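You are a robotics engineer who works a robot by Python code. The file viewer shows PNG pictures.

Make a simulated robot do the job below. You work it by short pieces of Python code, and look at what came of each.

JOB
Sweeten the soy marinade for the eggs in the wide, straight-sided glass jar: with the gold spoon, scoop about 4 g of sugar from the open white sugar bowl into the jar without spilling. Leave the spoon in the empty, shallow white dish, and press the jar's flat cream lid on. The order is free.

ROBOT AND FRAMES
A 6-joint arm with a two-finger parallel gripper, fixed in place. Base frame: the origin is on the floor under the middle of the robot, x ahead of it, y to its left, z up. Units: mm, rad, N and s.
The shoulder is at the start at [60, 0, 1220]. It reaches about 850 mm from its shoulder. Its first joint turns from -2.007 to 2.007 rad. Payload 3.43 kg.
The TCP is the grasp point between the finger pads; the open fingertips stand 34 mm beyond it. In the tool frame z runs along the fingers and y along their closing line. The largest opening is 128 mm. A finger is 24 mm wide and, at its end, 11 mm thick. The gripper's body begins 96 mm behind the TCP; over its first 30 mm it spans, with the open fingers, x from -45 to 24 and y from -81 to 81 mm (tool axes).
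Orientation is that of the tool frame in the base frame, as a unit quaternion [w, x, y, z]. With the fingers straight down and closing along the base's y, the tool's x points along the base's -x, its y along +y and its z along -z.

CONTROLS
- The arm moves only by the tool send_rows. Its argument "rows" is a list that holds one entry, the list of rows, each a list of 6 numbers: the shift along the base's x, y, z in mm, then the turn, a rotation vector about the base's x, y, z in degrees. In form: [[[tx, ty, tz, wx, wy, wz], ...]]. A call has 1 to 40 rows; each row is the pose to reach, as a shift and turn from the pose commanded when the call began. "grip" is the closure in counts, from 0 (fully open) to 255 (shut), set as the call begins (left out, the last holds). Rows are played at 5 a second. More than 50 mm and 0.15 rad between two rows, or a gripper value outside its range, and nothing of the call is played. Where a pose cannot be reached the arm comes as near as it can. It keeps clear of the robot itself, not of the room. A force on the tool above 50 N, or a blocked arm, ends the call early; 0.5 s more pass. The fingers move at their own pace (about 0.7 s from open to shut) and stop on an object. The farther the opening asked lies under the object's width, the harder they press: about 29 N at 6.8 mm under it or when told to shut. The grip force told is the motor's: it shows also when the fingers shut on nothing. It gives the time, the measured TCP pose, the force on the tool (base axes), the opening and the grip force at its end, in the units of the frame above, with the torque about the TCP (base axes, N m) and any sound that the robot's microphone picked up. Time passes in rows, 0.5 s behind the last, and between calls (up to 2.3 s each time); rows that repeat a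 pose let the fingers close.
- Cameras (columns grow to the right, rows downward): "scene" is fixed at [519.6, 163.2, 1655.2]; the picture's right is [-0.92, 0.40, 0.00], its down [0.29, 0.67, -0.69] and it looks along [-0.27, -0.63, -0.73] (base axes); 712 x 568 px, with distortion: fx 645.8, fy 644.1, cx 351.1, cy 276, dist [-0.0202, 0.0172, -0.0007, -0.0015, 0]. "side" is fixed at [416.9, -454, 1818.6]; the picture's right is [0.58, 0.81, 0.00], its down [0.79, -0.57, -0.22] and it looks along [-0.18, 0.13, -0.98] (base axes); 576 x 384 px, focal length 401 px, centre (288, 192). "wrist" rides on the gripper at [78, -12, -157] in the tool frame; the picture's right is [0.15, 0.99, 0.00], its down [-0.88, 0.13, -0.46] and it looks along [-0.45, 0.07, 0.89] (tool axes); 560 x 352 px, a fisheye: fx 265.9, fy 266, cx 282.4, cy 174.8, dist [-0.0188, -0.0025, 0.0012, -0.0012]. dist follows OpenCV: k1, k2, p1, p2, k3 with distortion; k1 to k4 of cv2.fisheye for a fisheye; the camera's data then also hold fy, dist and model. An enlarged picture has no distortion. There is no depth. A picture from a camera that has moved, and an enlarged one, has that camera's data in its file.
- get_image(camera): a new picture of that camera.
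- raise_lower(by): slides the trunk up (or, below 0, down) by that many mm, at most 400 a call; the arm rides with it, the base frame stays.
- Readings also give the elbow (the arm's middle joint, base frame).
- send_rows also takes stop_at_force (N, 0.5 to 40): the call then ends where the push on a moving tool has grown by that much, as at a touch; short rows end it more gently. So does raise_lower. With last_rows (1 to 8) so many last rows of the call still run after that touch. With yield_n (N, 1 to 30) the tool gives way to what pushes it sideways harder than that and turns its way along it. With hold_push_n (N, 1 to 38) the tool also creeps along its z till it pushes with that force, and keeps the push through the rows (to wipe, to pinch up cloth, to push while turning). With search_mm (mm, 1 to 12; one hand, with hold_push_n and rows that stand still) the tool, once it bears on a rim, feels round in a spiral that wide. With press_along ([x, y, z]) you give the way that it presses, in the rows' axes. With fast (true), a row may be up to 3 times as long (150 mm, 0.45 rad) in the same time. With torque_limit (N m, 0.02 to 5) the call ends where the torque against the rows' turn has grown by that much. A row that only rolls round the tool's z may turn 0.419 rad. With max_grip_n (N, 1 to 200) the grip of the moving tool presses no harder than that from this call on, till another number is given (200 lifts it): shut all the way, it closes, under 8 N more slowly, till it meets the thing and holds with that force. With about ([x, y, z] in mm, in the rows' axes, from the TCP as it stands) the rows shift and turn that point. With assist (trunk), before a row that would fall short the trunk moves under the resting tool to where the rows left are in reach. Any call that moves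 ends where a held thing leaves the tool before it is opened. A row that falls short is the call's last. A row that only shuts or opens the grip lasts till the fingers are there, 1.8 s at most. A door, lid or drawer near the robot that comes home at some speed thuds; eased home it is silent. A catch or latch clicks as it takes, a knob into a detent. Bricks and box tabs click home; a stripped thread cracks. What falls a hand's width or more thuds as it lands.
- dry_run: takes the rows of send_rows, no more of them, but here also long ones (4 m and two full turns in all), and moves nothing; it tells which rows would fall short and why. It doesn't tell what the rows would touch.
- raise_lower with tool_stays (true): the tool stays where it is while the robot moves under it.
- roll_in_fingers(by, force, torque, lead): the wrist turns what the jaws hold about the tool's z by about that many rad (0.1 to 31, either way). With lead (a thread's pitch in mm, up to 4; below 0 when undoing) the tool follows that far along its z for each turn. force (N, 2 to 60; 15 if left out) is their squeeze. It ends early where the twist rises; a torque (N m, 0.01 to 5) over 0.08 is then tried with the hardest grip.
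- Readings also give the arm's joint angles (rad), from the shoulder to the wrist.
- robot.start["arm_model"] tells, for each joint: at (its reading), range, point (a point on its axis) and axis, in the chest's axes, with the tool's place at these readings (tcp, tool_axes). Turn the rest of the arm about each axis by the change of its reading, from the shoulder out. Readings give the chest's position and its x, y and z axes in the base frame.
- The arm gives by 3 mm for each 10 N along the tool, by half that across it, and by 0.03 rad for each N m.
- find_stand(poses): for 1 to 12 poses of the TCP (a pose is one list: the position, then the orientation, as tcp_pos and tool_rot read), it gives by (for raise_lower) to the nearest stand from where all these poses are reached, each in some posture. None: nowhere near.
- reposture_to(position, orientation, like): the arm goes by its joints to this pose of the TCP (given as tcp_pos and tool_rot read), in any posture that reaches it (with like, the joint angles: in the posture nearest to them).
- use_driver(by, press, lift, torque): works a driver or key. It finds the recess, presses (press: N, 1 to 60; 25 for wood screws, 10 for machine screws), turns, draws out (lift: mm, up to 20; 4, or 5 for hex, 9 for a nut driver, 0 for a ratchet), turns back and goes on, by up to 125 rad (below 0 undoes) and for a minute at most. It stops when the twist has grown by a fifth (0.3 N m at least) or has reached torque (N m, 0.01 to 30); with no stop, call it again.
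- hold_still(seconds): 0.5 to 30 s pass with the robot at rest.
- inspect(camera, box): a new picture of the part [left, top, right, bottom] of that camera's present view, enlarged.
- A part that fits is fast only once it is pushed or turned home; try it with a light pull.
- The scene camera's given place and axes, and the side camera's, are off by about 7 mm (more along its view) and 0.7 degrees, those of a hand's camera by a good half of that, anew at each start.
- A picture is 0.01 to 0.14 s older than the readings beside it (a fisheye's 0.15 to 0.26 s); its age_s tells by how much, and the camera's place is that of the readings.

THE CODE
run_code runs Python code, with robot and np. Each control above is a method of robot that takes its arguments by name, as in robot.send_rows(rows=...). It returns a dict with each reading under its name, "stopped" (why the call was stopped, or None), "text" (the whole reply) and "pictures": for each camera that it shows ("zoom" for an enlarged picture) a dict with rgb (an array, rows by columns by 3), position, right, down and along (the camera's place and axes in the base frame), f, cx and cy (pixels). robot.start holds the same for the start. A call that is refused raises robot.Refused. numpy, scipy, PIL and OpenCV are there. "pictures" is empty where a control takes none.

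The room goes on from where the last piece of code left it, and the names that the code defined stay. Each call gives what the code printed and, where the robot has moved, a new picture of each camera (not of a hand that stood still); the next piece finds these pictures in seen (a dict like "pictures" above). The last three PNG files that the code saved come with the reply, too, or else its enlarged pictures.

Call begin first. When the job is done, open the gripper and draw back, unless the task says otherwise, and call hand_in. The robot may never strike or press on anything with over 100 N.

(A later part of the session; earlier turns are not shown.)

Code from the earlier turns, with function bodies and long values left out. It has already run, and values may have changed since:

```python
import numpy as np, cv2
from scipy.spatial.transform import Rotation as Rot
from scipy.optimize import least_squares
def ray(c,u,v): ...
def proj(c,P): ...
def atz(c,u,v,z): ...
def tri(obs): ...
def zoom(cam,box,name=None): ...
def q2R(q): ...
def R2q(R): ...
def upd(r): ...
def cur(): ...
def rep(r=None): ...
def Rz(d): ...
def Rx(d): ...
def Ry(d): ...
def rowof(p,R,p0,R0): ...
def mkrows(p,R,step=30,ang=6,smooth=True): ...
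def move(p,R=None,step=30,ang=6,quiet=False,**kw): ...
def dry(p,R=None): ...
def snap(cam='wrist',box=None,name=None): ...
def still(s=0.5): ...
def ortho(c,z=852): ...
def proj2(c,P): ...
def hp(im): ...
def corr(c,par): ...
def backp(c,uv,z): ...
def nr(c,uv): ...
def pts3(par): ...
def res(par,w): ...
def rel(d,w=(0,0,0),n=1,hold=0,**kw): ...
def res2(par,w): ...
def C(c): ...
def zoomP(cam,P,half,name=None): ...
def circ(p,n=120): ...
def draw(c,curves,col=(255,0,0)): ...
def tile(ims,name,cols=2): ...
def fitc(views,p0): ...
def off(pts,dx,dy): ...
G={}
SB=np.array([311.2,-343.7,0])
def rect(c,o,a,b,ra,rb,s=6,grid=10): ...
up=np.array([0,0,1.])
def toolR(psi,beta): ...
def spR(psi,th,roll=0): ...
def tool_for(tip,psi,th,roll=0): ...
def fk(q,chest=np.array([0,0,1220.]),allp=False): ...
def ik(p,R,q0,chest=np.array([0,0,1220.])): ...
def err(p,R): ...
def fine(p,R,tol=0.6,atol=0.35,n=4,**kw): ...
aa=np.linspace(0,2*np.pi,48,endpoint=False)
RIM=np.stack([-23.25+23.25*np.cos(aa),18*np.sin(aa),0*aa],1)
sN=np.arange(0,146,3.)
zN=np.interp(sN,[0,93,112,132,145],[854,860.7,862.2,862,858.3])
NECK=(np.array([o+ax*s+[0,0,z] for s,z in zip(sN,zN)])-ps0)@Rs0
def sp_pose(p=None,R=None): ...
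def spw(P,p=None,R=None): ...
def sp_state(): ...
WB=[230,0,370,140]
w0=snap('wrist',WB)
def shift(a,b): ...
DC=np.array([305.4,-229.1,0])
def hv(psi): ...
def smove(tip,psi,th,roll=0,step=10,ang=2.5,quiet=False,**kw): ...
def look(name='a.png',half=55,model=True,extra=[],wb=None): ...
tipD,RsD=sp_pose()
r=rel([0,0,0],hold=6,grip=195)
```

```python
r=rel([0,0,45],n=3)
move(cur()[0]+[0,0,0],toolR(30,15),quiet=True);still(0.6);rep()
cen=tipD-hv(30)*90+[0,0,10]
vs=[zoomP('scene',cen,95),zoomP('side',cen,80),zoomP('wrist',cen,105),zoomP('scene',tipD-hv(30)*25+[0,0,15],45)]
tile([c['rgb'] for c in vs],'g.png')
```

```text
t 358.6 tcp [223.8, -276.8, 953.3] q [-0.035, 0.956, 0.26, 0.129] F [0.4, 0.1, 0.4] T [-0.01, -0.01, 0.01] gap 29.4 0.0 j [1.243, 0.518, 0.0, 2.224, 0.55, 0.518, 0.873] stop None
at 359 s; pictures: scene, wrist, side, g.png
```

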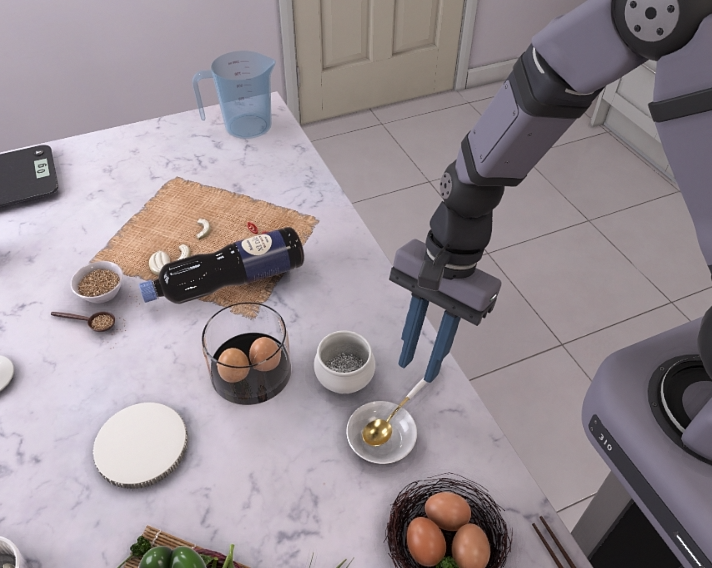

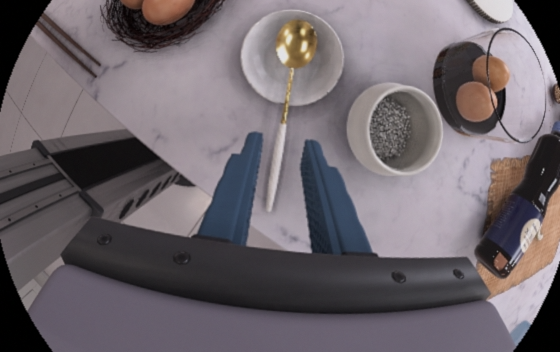

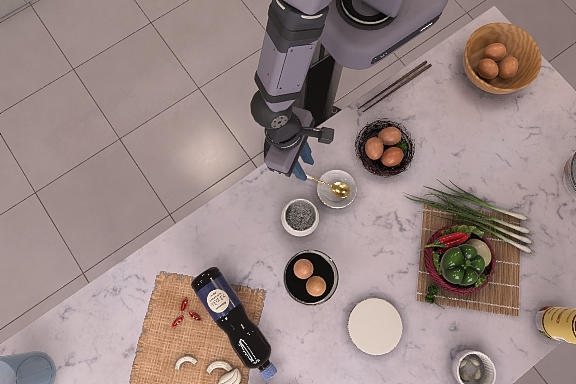

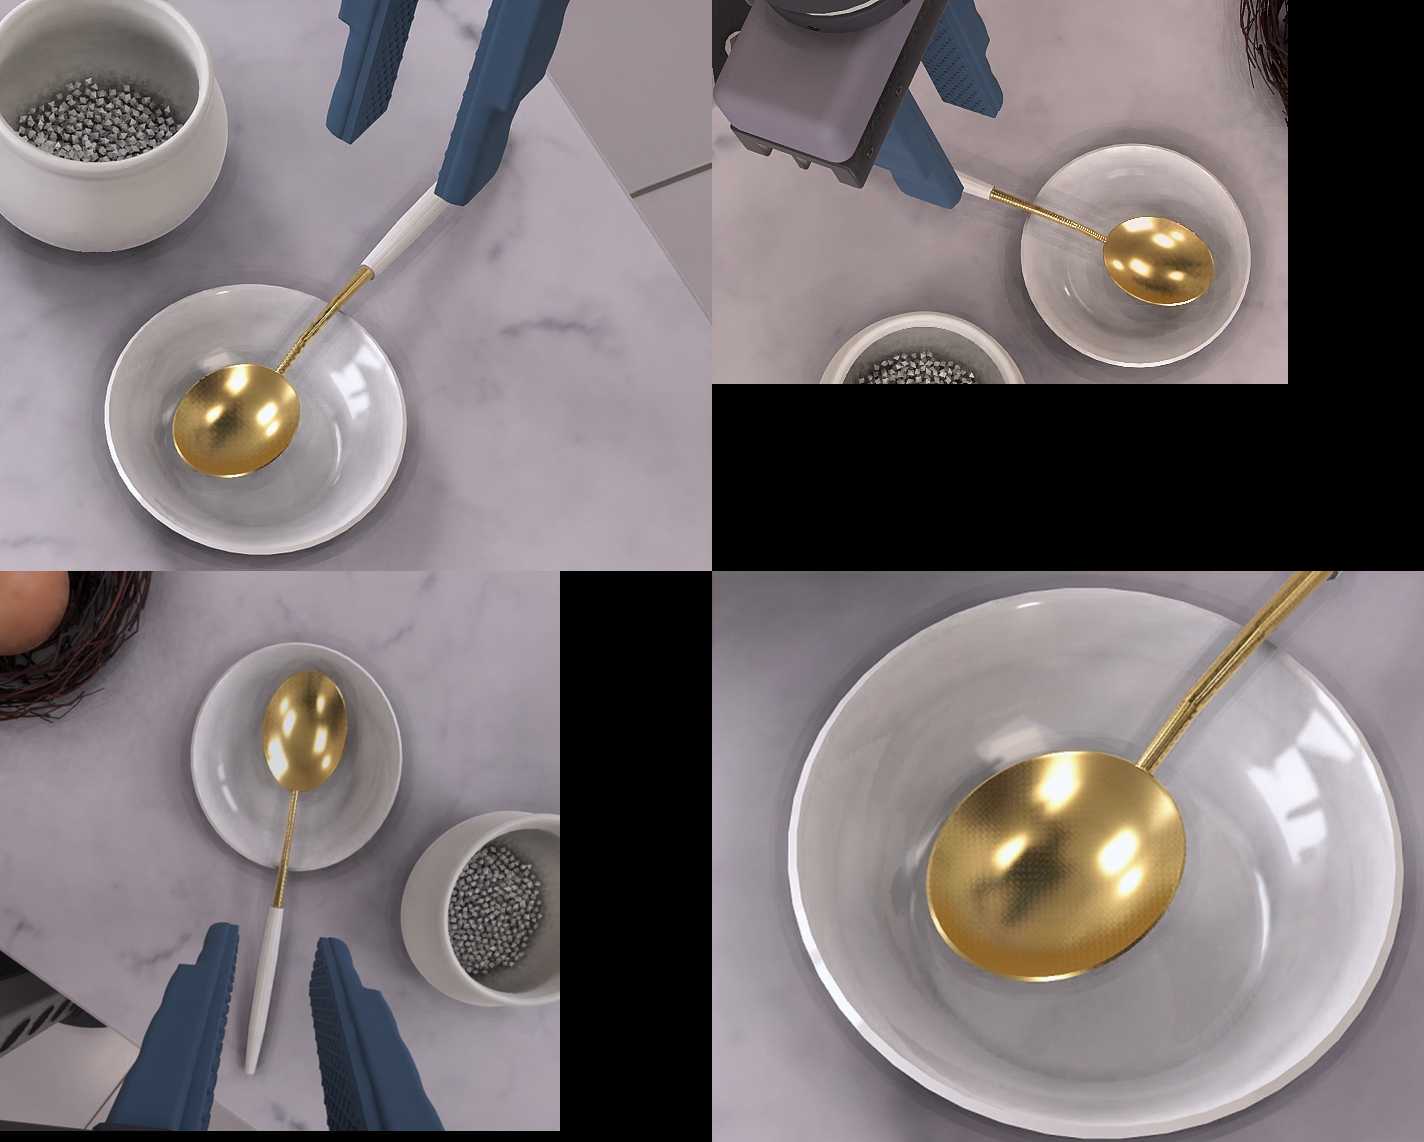

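```python
from scipy.spatial import cKDTree
aa2=np.linspace(0,2*np.pi,400,endpoint=False)
RIMd=np.stack([-23.25+23.25*np.cos(aa2),18*np.sin(aa2),0*aa2],1)
def sppt(s): return np.array([np.interp(s,sN,NECK[:,i]) for i in range(3)])
def goldpts(c):
    h=cv2.cvtColor(c['rgb'],cv2.COLOR_RGB2HSV)
    m=(((h[...,0]>12)&(h[...,0]<35)&(h[...,1]>55))).astype(np.uint8)
    m=cv2.morphologyEx(m,cv2.MORPH_CLOSE,np.ones((5,5)))
    cn,_=cv2.findContours(m,cv2.RETR_EXTERNAL,cv2.CHAIN_APPROX_NONE);cn=max(cn,key=cv2.contourArea)
    m=np.zeros_like(m);cv2.drawContours(m,[cn],-1,1,-1)
    k=int(np.sqrt(m.sum())*0.3)|1
    m2=cv2.morphologyEx(m,cv2.MORPH_OPEN,cv2.getStructuringElement(cv2.MORPH_ELLIPSE,(k,k)))
    cn,_=cv2.findContours(m2,cv2.RETR_EXTERNAL,cv2.CHAIN_APPROX_NONE);cn=max(cn,key=cv2.contourArea)[:,0].astype(float)
    hh,ww=m.shape;cn=cn[(cn[:,0]>2)&(cn[:,1]>2)&(cn[:,0]<ww-3)&(cn[:,1]<hh-3)]
    return cn[::max(1,len(cn)//60)]
def fitspoon(views,x0,pts=[]):
    gp=[goldpts(c) for c in views]
    def f(x):
        Rs=spR(*x[3:]);out=[]
        for c,g in zip(views,gp):
            sc=np.linalg.norm(x[:3]-c['position'])/c['f']
            out.append(cKDTree(proj2(c,x[:3]+RIMd@Rs.T)).query(g)[0]*sc)
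        for c,s,u,v in pts:
            sc=np.linalg.norm(x[:3]-c['position'])/c['f']
            out.append((proj2(c,x[:3]+Rs@sppt(s))[0]-[u,v])*sc*3)
        return np.concatenate(out)
    s=least_squares(f,np.array(x0,float),loss='soft_l1',f_scale=0.7,diff_step=None,x_scale=1);print('fit',s.x,np.sqrt(np.mean(s.fun**2)));return s.x
xs=fitspoon(vs,[335,-212,885,30,-5,0],[(vs[0],93,367,268),(vs[1],93,280,193),(vs[2],93,277,337),(vs[2],0,250,501)])
Rs0=spR(*xs[3:]);ps0=xs[:3]
tile([draw(c,[ps0+RIM@Rs0.T,ps0+NECK@Rs0.T]) for c in vs],'g.png')
print([ps0+Rs0@sppt(s) for s in (0,46,58,70,114)])
```

```text
fit [ 333.65 -214.17  883.44   29.72   -5.77    6.75] 2.0942578923320463
[array([ 169.35, -306.66,  852.75]), array([ 208.75, -284.82,  862.62]), array([ 219.03, -279.12,  865.19]), array([ 229.31, -273.42,  867.77]), array([ 267.  , -252.53,  877.17])]
at 359 s; pictures: g.png
```

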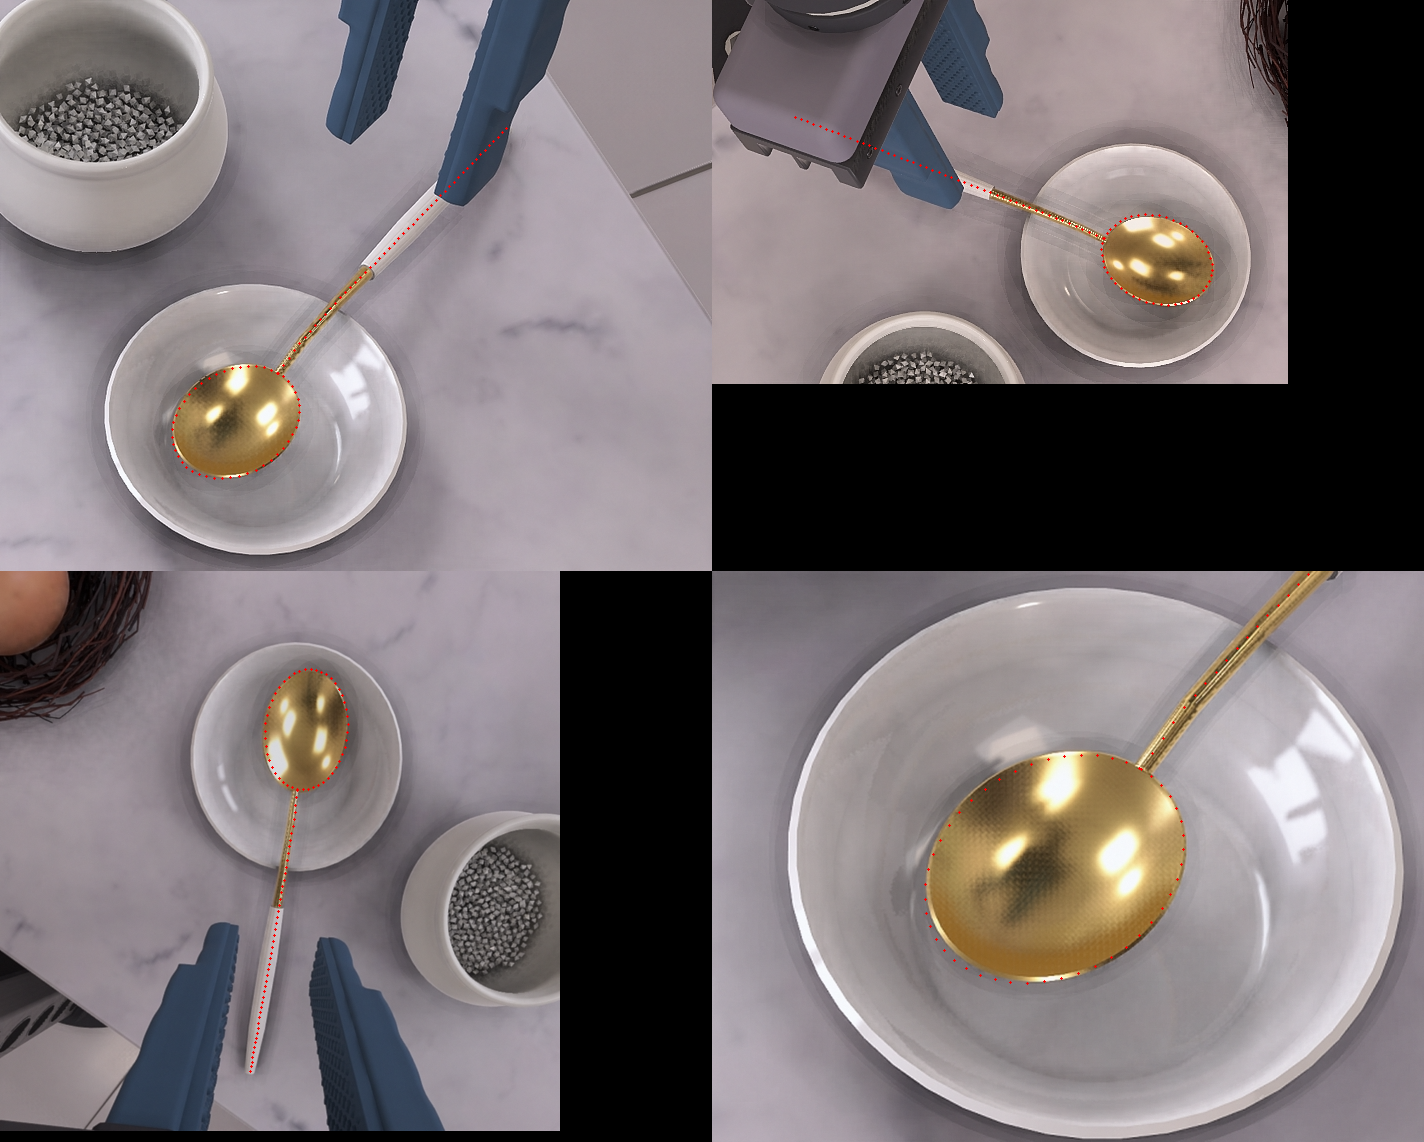

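```python
hp_=ps0+Rs0@sppt(62); Rg=toolR(xs[3]-0.5,11)
ft=hp_+Rg[:,2]*((hp_[2]-(850.6+12*np.sin(np.radians(11))+0.7))/np.cos(np.radians(11)))
pg=ft-34*Rg[:,2];print(pg,ft,np.linalg.norm(ft-hp_))
move(pg-Rg[:,2]*30,Rg,step=10);move(pg-Rg[:,2]*3,Rg,step=4,stop_at_force=4);fine(pg,Rg,n=3,stop_at_force=4)
r=still(1);print(r['mean force']);rep()
c=zoomP('wrist',hp_,35);c2=zoomP('scene',hp_,50)
tile([c['rgb'],c2['rgb']],'a.png')
```

```text
[ 218.91 -279.21  886.97] [ 224.57 -276.04  853.59] 12.694040842281114
t 359.7 tcp [212.9, -284.5, 916.0] q [-0.024, 0.963, 0.25, 0.095] F [0.1, -0.7, -0.4] T [0.01, -0.01, 0.03] gap 29.4 0.1 j [1.227, 0.621, 0.0, 2.217, 0.536, 0.386, 0.901] stop None
t 361.5 tcp [218.9, -277.3, 888.8] q [-0.024, 0.964, 0.251, 0.088] F [-0.4, -0.3, 0.0] T [-0.01, 0.0, -0.01] gap 29.4 0.0 j [1.194, 0.707, 0.0, 2.204, 0.625, 0.312, 0.836] stop None
err [0.91 0.99 0.47] [ 0.16 -0.53  0.02]
[0.08, -0.19, 0.19]
t 364.9 tcp [218.0, -280.2, 886.5] q [-0.024, 0.964, 0.251, 0.088] F [0.7, 0.4, 0.6] T [-0.02, 0.03, 0.0] gap 29.4 0.0 j [1.196, 0.719, 0.0, 2.194, 0.63, 0.311, 0.831] stop None
at 365 s; pictures: scene, wrist, side, a.png
```

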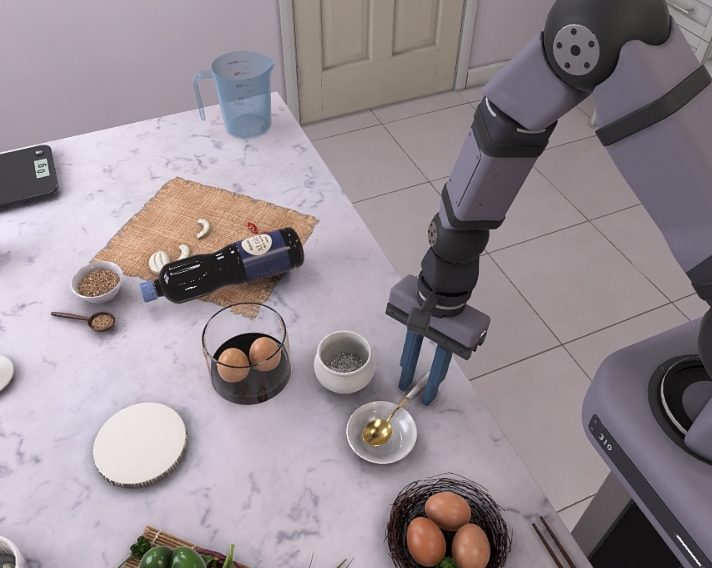

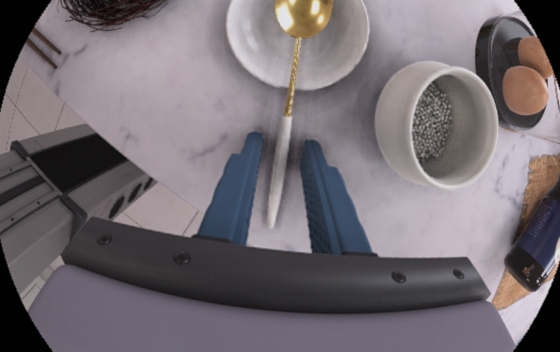

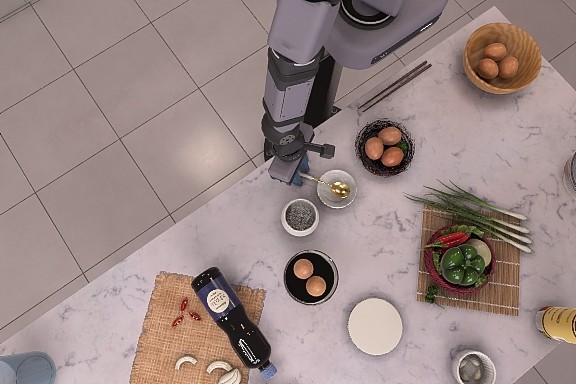

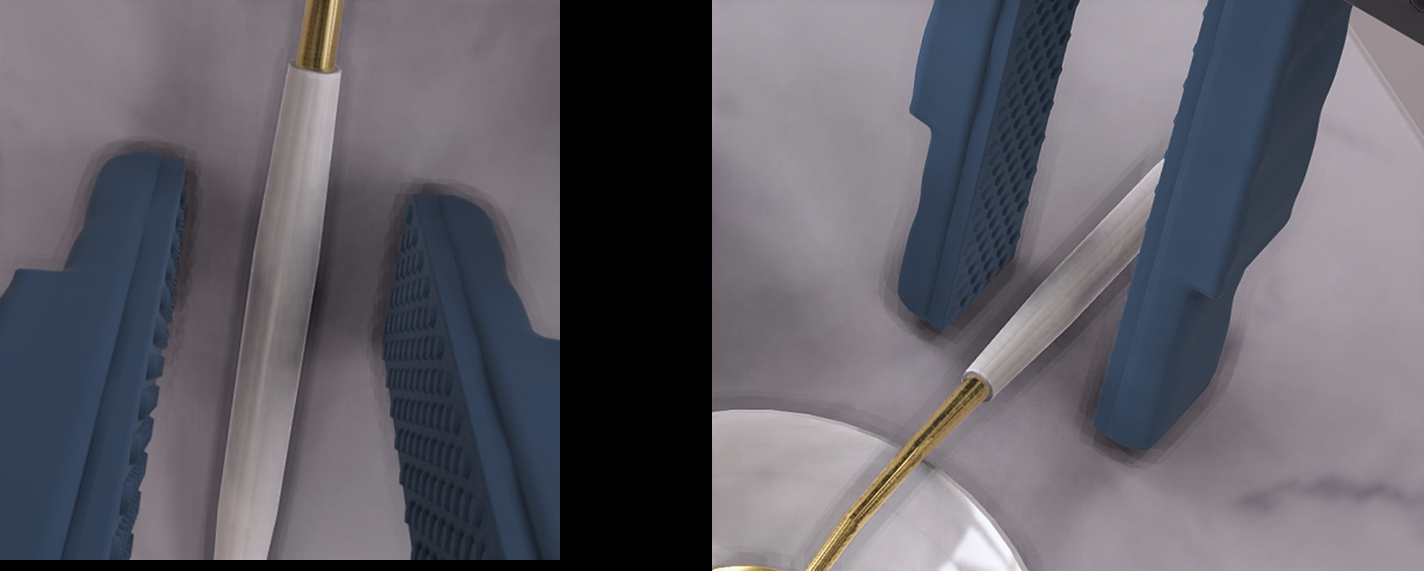

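```python
r=rel([0,0,0],hold=2,grip=215);r=rel([0,0,0],hold=2,grip=230);print(r['finger_gap'],r['grasp_force'],r['force'])
r=rel([0,0,0],hold=6,grip=255);rep()
PG,RG=cur();Rts=RG.T@Rs0; pts_=RG.T@(ps0-PG);print(pts_)
w0=snap('wrist',WB)
r=rel([0,0,8],n=4,hold=4);rep();r=still(3);print(shift(w0,snap('wrist',WB)))
if r['finger_gap']>4:
    r=rel([0,0,50],n=10,hold=2);rep()
cs=look('g.png',half=45)
```

```text
12.7 0.0 [0.4, 0.2, -0.5]
t 368.7 tcp [218.0, -280.2, 886.5] q [-0.024, 0.964, 0.251, 0.088] F [-0.4, 0.9, -0.4] T [-0.02, -0.01, -0.01] gap 5.7 29.2 j [1.196, 0.719, 0.0, 2.194, 0.63, 0.311, 0.831] stop None
[130.4   -1.21  27.19]
t 370.4 tcp [219.2, -279.3, 895.4] q [-0.024, 0.964, 0.251, 0.088] F [-0.3, -0.7, -0.1] T [-0.02, 0.03, 0.02] gap 5.7 28.9 j [1.196, 0.689, 0.0, 2.203, 0.59, 0.328, 0.873] stop None
[   0.63   -0.28 -216.  ]
t 375.9 tcp [218.9, -279.0, 945.8] q [-0.024, 0.964, 0.251, 0.088] F [-0.2, 0.0, -0.5] T [0.04, -0.02, -0.01] gap 5.7 28.8 j [1.194, 0.52, 0.0, 2.236, 0.429, 0.447, 1.047] stop None
at 376 s; pictures: scene, wrist, side, g.png
```

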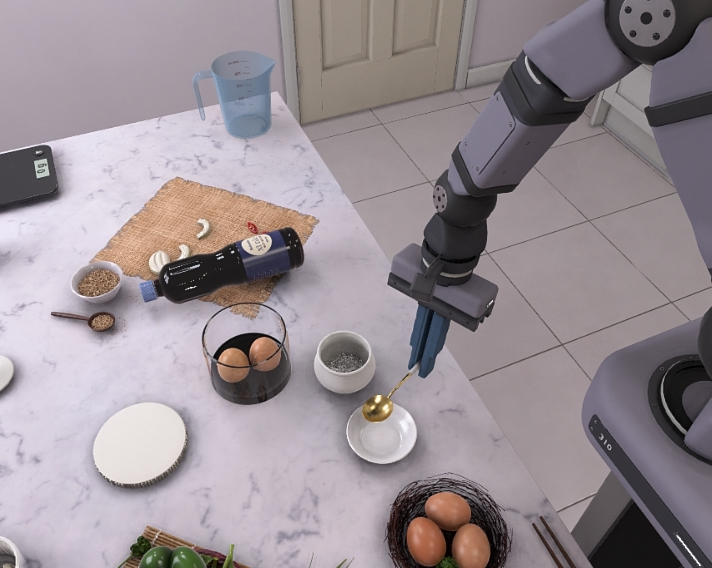

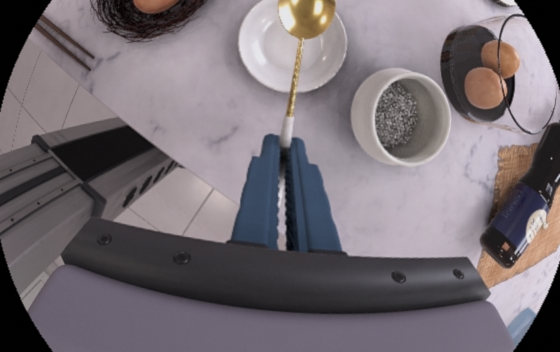

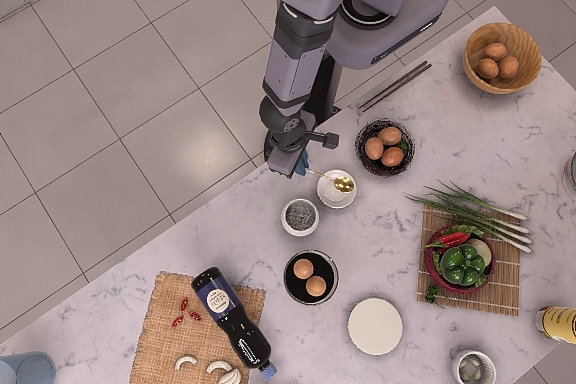

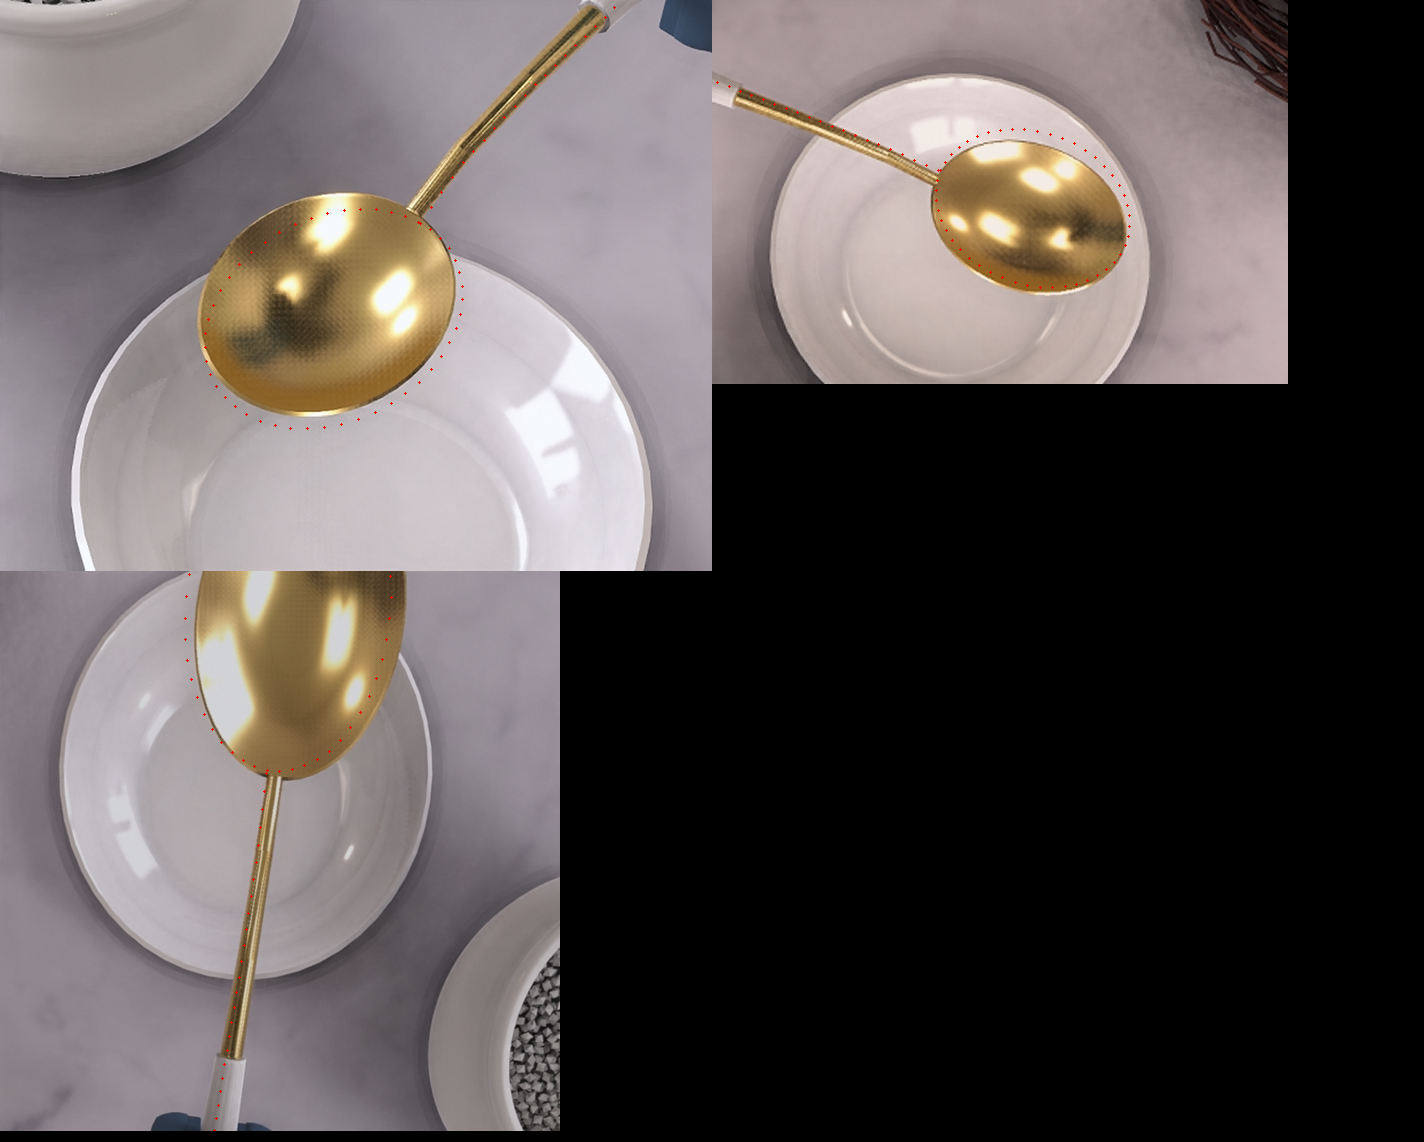

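```python
PS=50;A=hv(PS);L=np.cross(up,A)
CV=[]
smove(SB+A*20+[0,0,950],PS,0,roll=0,step=15,ang=4)
for th,rl in [(0,0),(20,0),(40,0),(65,0),(10,25),(10,-25)]:
    smove(SB+A*15+[0,0,945],PS,th,rl,step=15,ang=4);still(0.6)
    cen=spw(np.array([[-30.,0,0]]))[0]
    CV+= [zoomP('scene',cen,45),zoomP('side',cen,40)]
    if th==0: CV0=C(snap('wrist',[250,0,360,40]))
smove(SB+A*15+[0,0,945],PS,10,0,step=15,ang=4)
tile([cv2.resize(draw(c,[spw(RIM,c['p'],c['R']),spw(NECK,c['p'],c['R'])]),None,fx=0.66,fy=0.66,interpolation=cv2.INTER_AREA) for c in CV+[CV0]],'g.png',4)
```

```text
spoon [ 322.78 -328.25  946.94] [50.18  0.02 -0.31] gap 5.7 28.7 F [-0.6, 0.4, -0.1] None
spoon [ 321.64 -331.86  945.73] [50.07 -0.33  0.17] gap 5.7 28.7 F [0.6, -0.6, -0.8] None
spoon [ 320.51 -333.67  946.53] [49.95 20.3  -0.05] gap 5.7 29.2 F [0.1, 0.9, 0.3] None
spoon [ 320.81 -330.96  944.26] [50.2  39.98 -0.05] gap 5.7 29.1 F [-1.2, 0.4, -0.6] None
spoon [ 322.07 -332.95  945.35] [49.51 65.07 -0.17] gap 5.7 29.5 F [-0.2, -0.3, -0.7] None
spoon [ 320.97 -332.37  943.89] [50.03  9.72 24.88] gap 5.7 29.3 F [-0.2, -0.3, -0.9] None
spoon [ 320.35 -332.64  946.24] [ 49.75   9.6  -24.74] gap 5.7 28.8 F [-0.5, -0.4, -1.3] None
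spoon [ 320.13 -331.5   944.85] [50.1  10.51  0.03] gap 5.7 28.9 F [-0.1, -0.9, -1.6] None
at 396 s; pictures: scene, wrist, side, g.png
```

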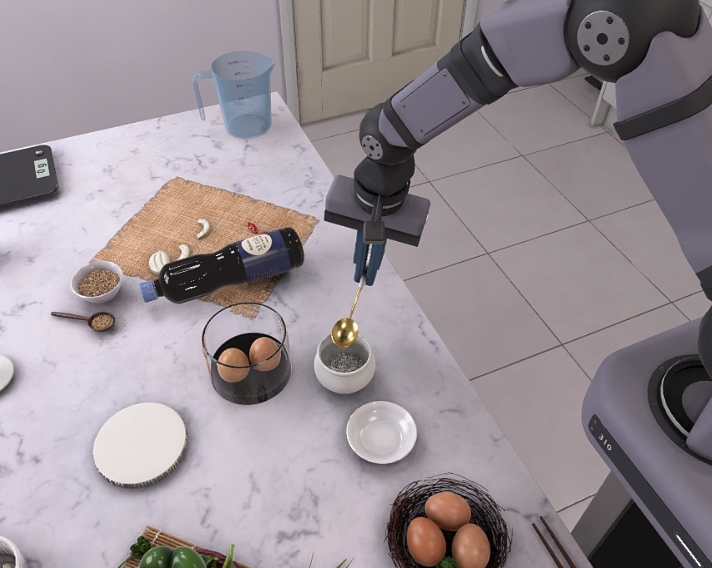

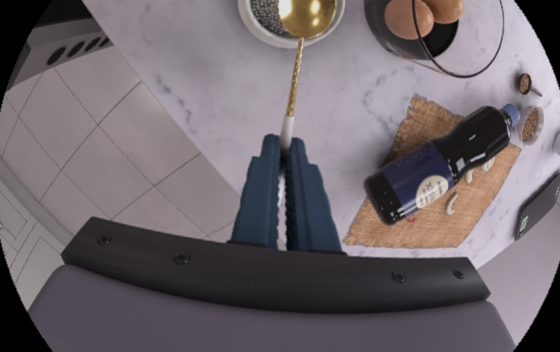

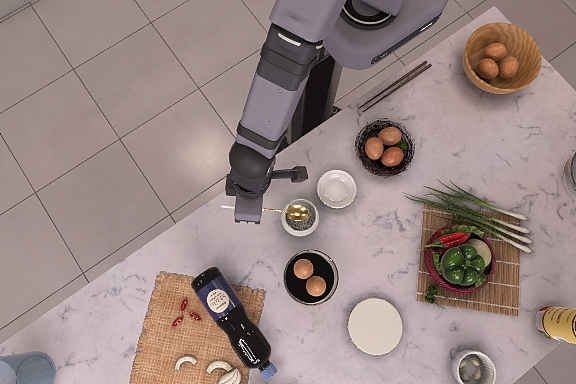

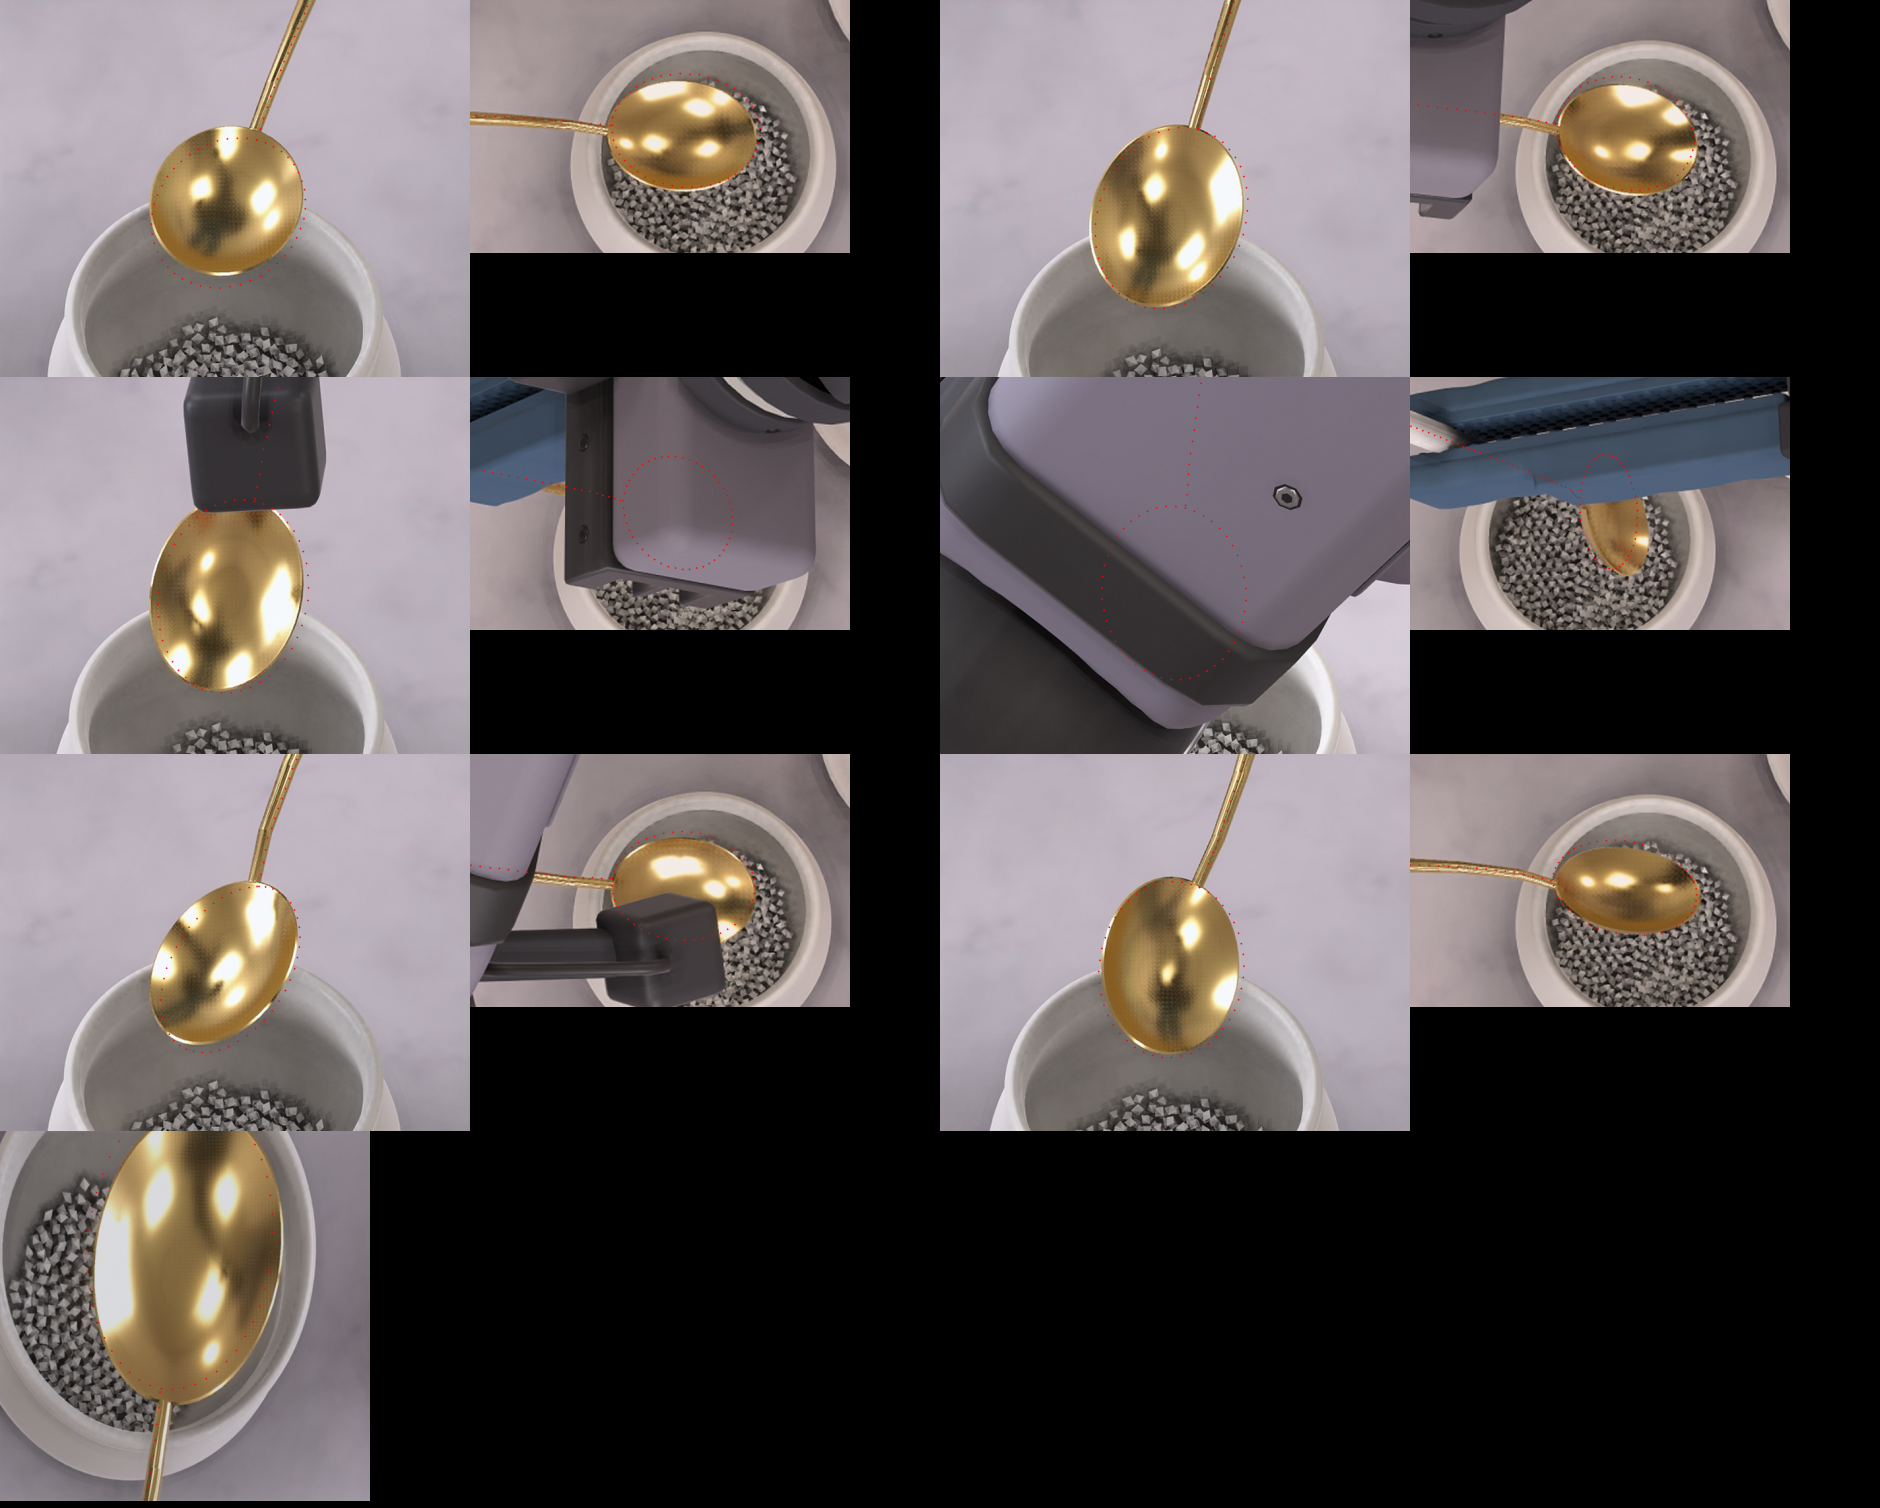

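```python
def goldpts(c):
    h=cv2.cvtColor(c['rgb'],cv2.COLOR_RGB2HSV)
    m=(((h[...,0]>10)&(h[...,0]<35)&(h[...,1]>50))|(h[...,2]>232)&(h[...,1]<60)&(cv2.dilate(((h[...,0]>10)&(h[...,0]<35)&(h[...,1]>70)).astype(np.uint8),np.ones((31,31)))>0)).astype(np.uint8)
    m=cv2.morphologyEx(m,cv2.MORPH_CLOSE,np.ones((3,3)))
    cn,_=cv2.findContours(m,cv2.RETR_EXTERNAL,cv2.CHAIN_APPROX_NONE);cn=max(cn,key=cv2.contourArea)
    m=np.zeros_like(m);cv2.drawContours(m,[cn],-1,1,-1)
    k=int(np.sqrt(m.sum())*0.3)|1
    m2=cv2.morphologyEx(m,cv2.MORPH_OPEN,cv2.getStructuringElement(cv2.MORPH_ELLIPSE,(k,k)))
    cn,_=cv2.findContours(m2,cv2.RETR_EXTERNAL,cv2.CHAIN_APPROX_NONE);cn=max(cn,key=cv2.contourArea)
    m=np.zeros_like(m);cv2.drawContours(m,[cv2.convexHull(cn)],-1,1,-1)
    cn=cv2.findContours(m,cv2.RETR_EXTERNAL,cv2.CHAIN_APPROX_NONE)[0][0][:,0].astype(float)
    hh,ww=m.shape;cn=cn[(cn[:,0]>8)&(cn[:,1]>8)&(cn[:,0]<ww-8)&(cn[:,1]<hh-8)]
    return cn[::max(1,len(cn)//60)]
views=[CV[i] for i in (0,1,2,3,8,10,11)]+[CV0]
gp=[goldpts(c) for c in views]
def inhand(x):
    Rn=Rts@Rot.from_rotvec(np.radians(x[3:6])).as_matrix()
    cen=pts_+Rts@(np.array([-23.25,0,0])+x[:3]);return cen,Rn
def f(x):
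    cen,Rn=inhand(x);E=np.stack([x[6]*np.cos(aa2),x[7]*np.sin(aa2),0*aa2],1);out=[]
    for k,(c,g) in enumerate(zip(views,gp)):
        P=c['p']+(cen+E@Rn.T)@c['R'].T+x[8+2*k]*c['right']+x[9+2*k]*c['down']
        sc=np.mean((P-c['position'])@c['along'])/c['f'];uv=proj2(c,P)
        i=cKDTree(uv).query(g)[1];t=uv[(i+1)%400]-uv[i-1];t/=np.linalg.norm(t,axis=1)[:,None];d=g-uv[i]
        out.append((d[:,0]*t[:,1]-d[:,1]*t[:,0])*sc)
    out.append(x[8:]*0.5);return np.concatenate(out)
s=least_squares(f,np.r_[np.zeros(6),23.25,18,np.zeros(2*len(views))],loss='soft_l1',f_scale=0.4);print(s.x,np.sqrt(np.mean(s.fun**2)))
cen,Rn=inhand(s.x);print(cen,Rot.from_matrix(Rn.T@np.diag([1,-1,-1.])).as_euler('ZYX',degrees=True))
E=np.stack([s.x[6]*np.cos(aa),s.x[7]*np.sin(aa),0*aa],1)
ims=[]
for c,g in zip(views,gp):
    im=draw(c,[c['p']+(cen+E@Rn.T)@c['R'].T])
    for u,v in g: cv2.circle(im,(int(u),int(v)),1,(0,255,0),-1)
    ims.append(cv2.resize(im,None,fx=0.66,fy=0.66,interpolation=cv2.INTER_AREA))
tile(ims,'g.png',4)
```

```text
[-1.44 -1.56  0.33 -6.78 -2.66 -0.36 23.76 18.23  0.53 -1.23 -0.08  0.08  0.03  1.27  1.74  0.52 -0.56 -0.15  0.59  1.07  2.19 -0.14 -0.22  0.96] 0.22422760771236283
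[105.82   0.6   25.03] [-0.02 -2.06  0.08]
at 396 s; pictures: g.png
```

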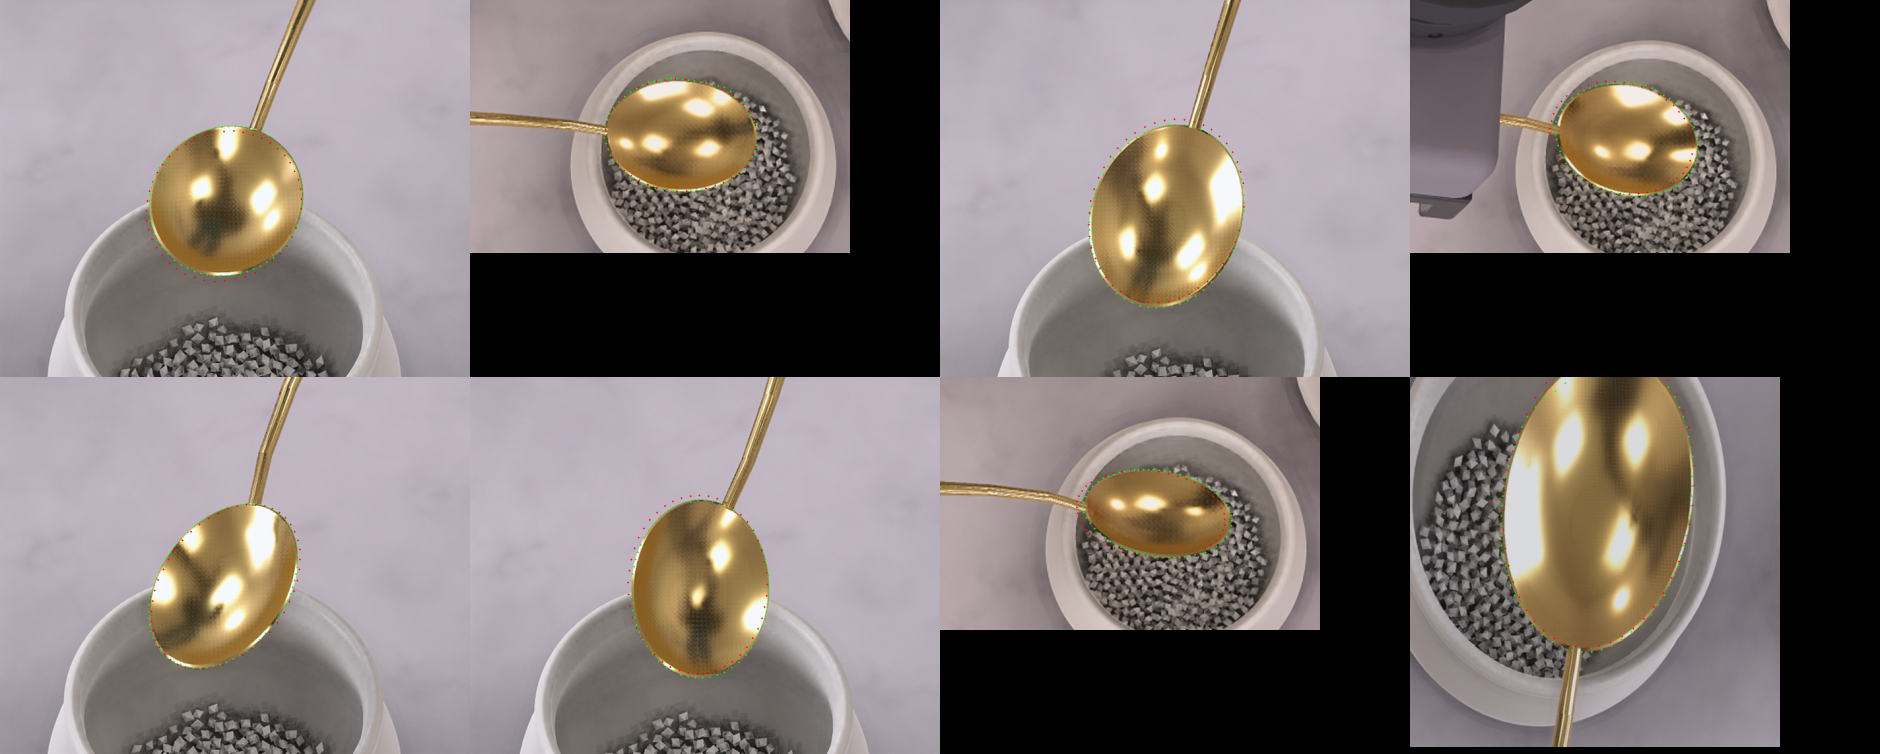

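```python
Rts=Rn.copy(); pts_=cen+Rn@np.array([23.6,0,0])
RIM=np.stack([-23.6+23.6*np.cos(aa),18.1*np.sin(aa),0*aa],1)
NECK=np.stack([sN-191.8,0*sN,zN-858.4],1)
print(pts_, [pts_+Rts@sppt(s) for s in (50,62,74)])
# surface samples
BOWL=np.concatenate([np.stack([-23.6+23.6*k*np.cos(aa),18.1*k*np.sin(aa),0*aa-8.0*(1-k*k)-0.7],1) for k in (1,.9,.8,.65,.45,.2)]+[RIM])
rad=np.interp(sN,[0,28,70,93,94,145],[2.7,4.2,4.2,3.2,2.2,1.4])
sF=np.arange(60,146,1.);NB=np.stack([sF-191.8,0*sF,np.interp(sF,sN,NECK[:,2]-rad)],1)
from matplotlib.path import Path as MP
```

```text
[129.41   0.6   25.88] [array([-12.33,   0.63,  21.59]), array([-0.31,  0.63, 21.15]), array([11.72,  0.62, 20.72])]
Traceback (most recent call last):
  File "code35", line 10, in <module>
    from matplotlib.path import Path as MP
ModuleNotFoundError: No module named 'matplotlib'
at 396 s; pictures: none, as the robot has not moved
```

```python
FLOOR=856.0
def mkwall(FLOOR):
    inner=[(-5,FLOOR),(21,FLOOR),(27,861.5),(32.5,869),(37.5,877),(39.5,884),(38.5,891),(35.5,900),(33.5,908),(33.5,914),(35,916.5),(37.5,917),(39.5,914),(38.5,909),(41,900),(45,884),(40,870),(29,850),(-5,850)]
    return np.array(inner,np.float32)
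WALL=mkwall(FLOOR)
rr=np.arange(0,140,0.25);zz=np.arange(840,1010,0.25)
def mksdf(WALL):
    m=np.zeros((len(rr),len(zz)),np.uint8);cv2.fillPoly(m,[np.round(np.stack([(WALL[:,1]-840)*4,WALL[:,0]*4],1)).astype(np.int32)],1)
    return (cv2.distanceTransform(1-m,cv2.DIST_L2,5)-cv2.distanceTransform(m,cv2.DIST_L2,5))/4
SDF=mksdf(WALL)
def sd(P):
    i=np.clip((np.hypot(P[:,0],P[:,1])*4).round().astype(int),0,len(rr)-1);j=np.clip(((P[:,2]-840)*4).round().astype(int),0,len(zz)-1);return SDF[i,j]
def clr(r,z,th):
    R=Ry(th);t=np.array([r,0,z]);return sd(t+BOWL@R.T).min(),sd(t+NB@R.T).min()
for r_,z_ in [(-16,880),(-16,865),(-14,858.5),(-5,858.5),(5,858.5),(15,858.5),(20,858.5),(25,862.5),(30,869),(35,877),(37,884),(36,891),(33.5,899),(31.5,906),(31,912),(29,918)]:
    ok=[th for th in range(-10,91) if min(clr(r_,z_,th))>=1.7]
    print(r_,z_,(ok[0],ok[-1],clr(r_,z_,ok[0])) if ok else [clr(r_,z_,t) for t in (20,40,60,80)])
```

```text
-16 880 (75, 90, (np.float32(1.75), np.float32(10.241473)))
-16 865 (73, 90, (np.float32(2.34845), np.float32(2.25)))
-14 858.5 (71, 90, (np.float32(2.25), np.float32(2.0)))
-5 858.5 (63, 90, (np.float32(2.25), np.float32(2.147675)))
5 858.5 (56, 90, (np.float32(2.0), np.float32(2.5468998)))
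15 858.5 (50, 90, (np.float32(2.0), np.float32(2.7999997)))
20 858.5 (47, 90, (np.float32(2.0), np.float32(2.4499998)))
25 862.5 (42, 90, (np.float32(2.1), np.float32(1.949225)))
30 869 (37, 87, (np.float32(1.949225), np.float32(2.8968997)))
35 877 (30, 74, (np.float32(1.997675), np.float32(2.647675)))
37 884 (25, 62, (np.float32(2.34845), np.float32(2.7461247)))
36 891 (20, 56, (np.float32(2.3476748), np.float32(2.2992249)))
33.5 899 (15, 58, (np.float32(2.147675), np.float32(2.7461247)))
31.5 906 (9, 70, (np.float32(2.397675), np.float32(1.75)))
31 912 (4, 86, (np.float32(2.5), np.float32(1.75)))
29 918 (-1, 90, (np.float32(5.443024), np.float32(1.799225)))
at 396 s; pictures: none, as the robot has not moved
```

```python
def st():
    t,e=sp_state();d=t-SB;return np.array([d@A,d@L,t[2],e[1],e[0],e[2]])
def sgo(r_,z_,th,l=0,step=6,ang=2.5,hold=1,show=True,**kw):
    t0,e0=sp_state();t1=SB+A*r_+L*l+[0,0,z_];p0,R0=cur()
    n=int(max(1,np.ceil(np.linalg.norm(t1-t0)/step),np.ceil(abs(th-e0[1])/ang)))
    e1=np.array([PS,th,0.]);rows=[]
    for i in range(1,n+1):
        k=i/n;rows.append(rowof(*tool_for(t0+(t1-t0)*k,*(e0+(e1-e0)*k)),p0,R0))
    rows+=[rows[-1]]*hold
    r=upd(robot.send_rows(rows=[rows],**kw))
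    if show or r['stopped']: print(st(),'F',r.get('mean force'),'T',r['torque'],r['finger_gap'],r['stopped'] or '')
    return r
def lookb(name='g.png',model=True):
    cs=[zoomP('scene',SB+[0,0,895],55),zoomP('side',SB+[0,0,890],48),C(snap('wrist',[240,0,370,50]))]
    tile([draw(c,[spw(RIM),circ(G['sug_out'][0],40)]) if model else c['rgb'] for c in cs],name,3);return cs
sgo(0,935,40,ang=3);sgo(-10,925,72,ang=3);sgo(-11,895,72,hold=2);sgo(-11,876,72,hold=3,stop_at_force=3);rep()
cs=lookb()
tile([cv2.resize(draw(c,[spw(RIM),circ(G['sug_out'][0],40)]),None,fx=.9,fy=.9) for c in cs],'g.png',3)
```

```text
[  1.5   -0.87 935.17  39.64  50.01  -0.06] F None T [0.02, 0.01, 0.02] 5.7 
[-11.82   0.57 925.25  72.35  49.75  -0.52] F None T [-0.01, 0.0, -0.03] 5.7 
[ -9.07   0.87 893.58  71.69  50.37   0.39] F [-0.11, 0.53, 0.03] T [0.01, 0.0, -0.02] 5.7 
[-12.26  -0.69 877.19  72.24  49.76  -0.25] F [0.18, -0.25, -0.35] T [0.0, -0.03, 0.02] 5.7 
t 404.9 tcp [290.7, -368.0, 1007.7] q [0.243, 0.742, 0.345, -0.521] F [0.1, -1.0, -0.9] T [0.0, -0.03, 0.02] gap 5.7 29.3 j [0.456, 0.991, 0.0, 1.721, -1.208, 1.354, 2.716] stop None
at 405 s; pictures: scene, wrist, side, g.png
```

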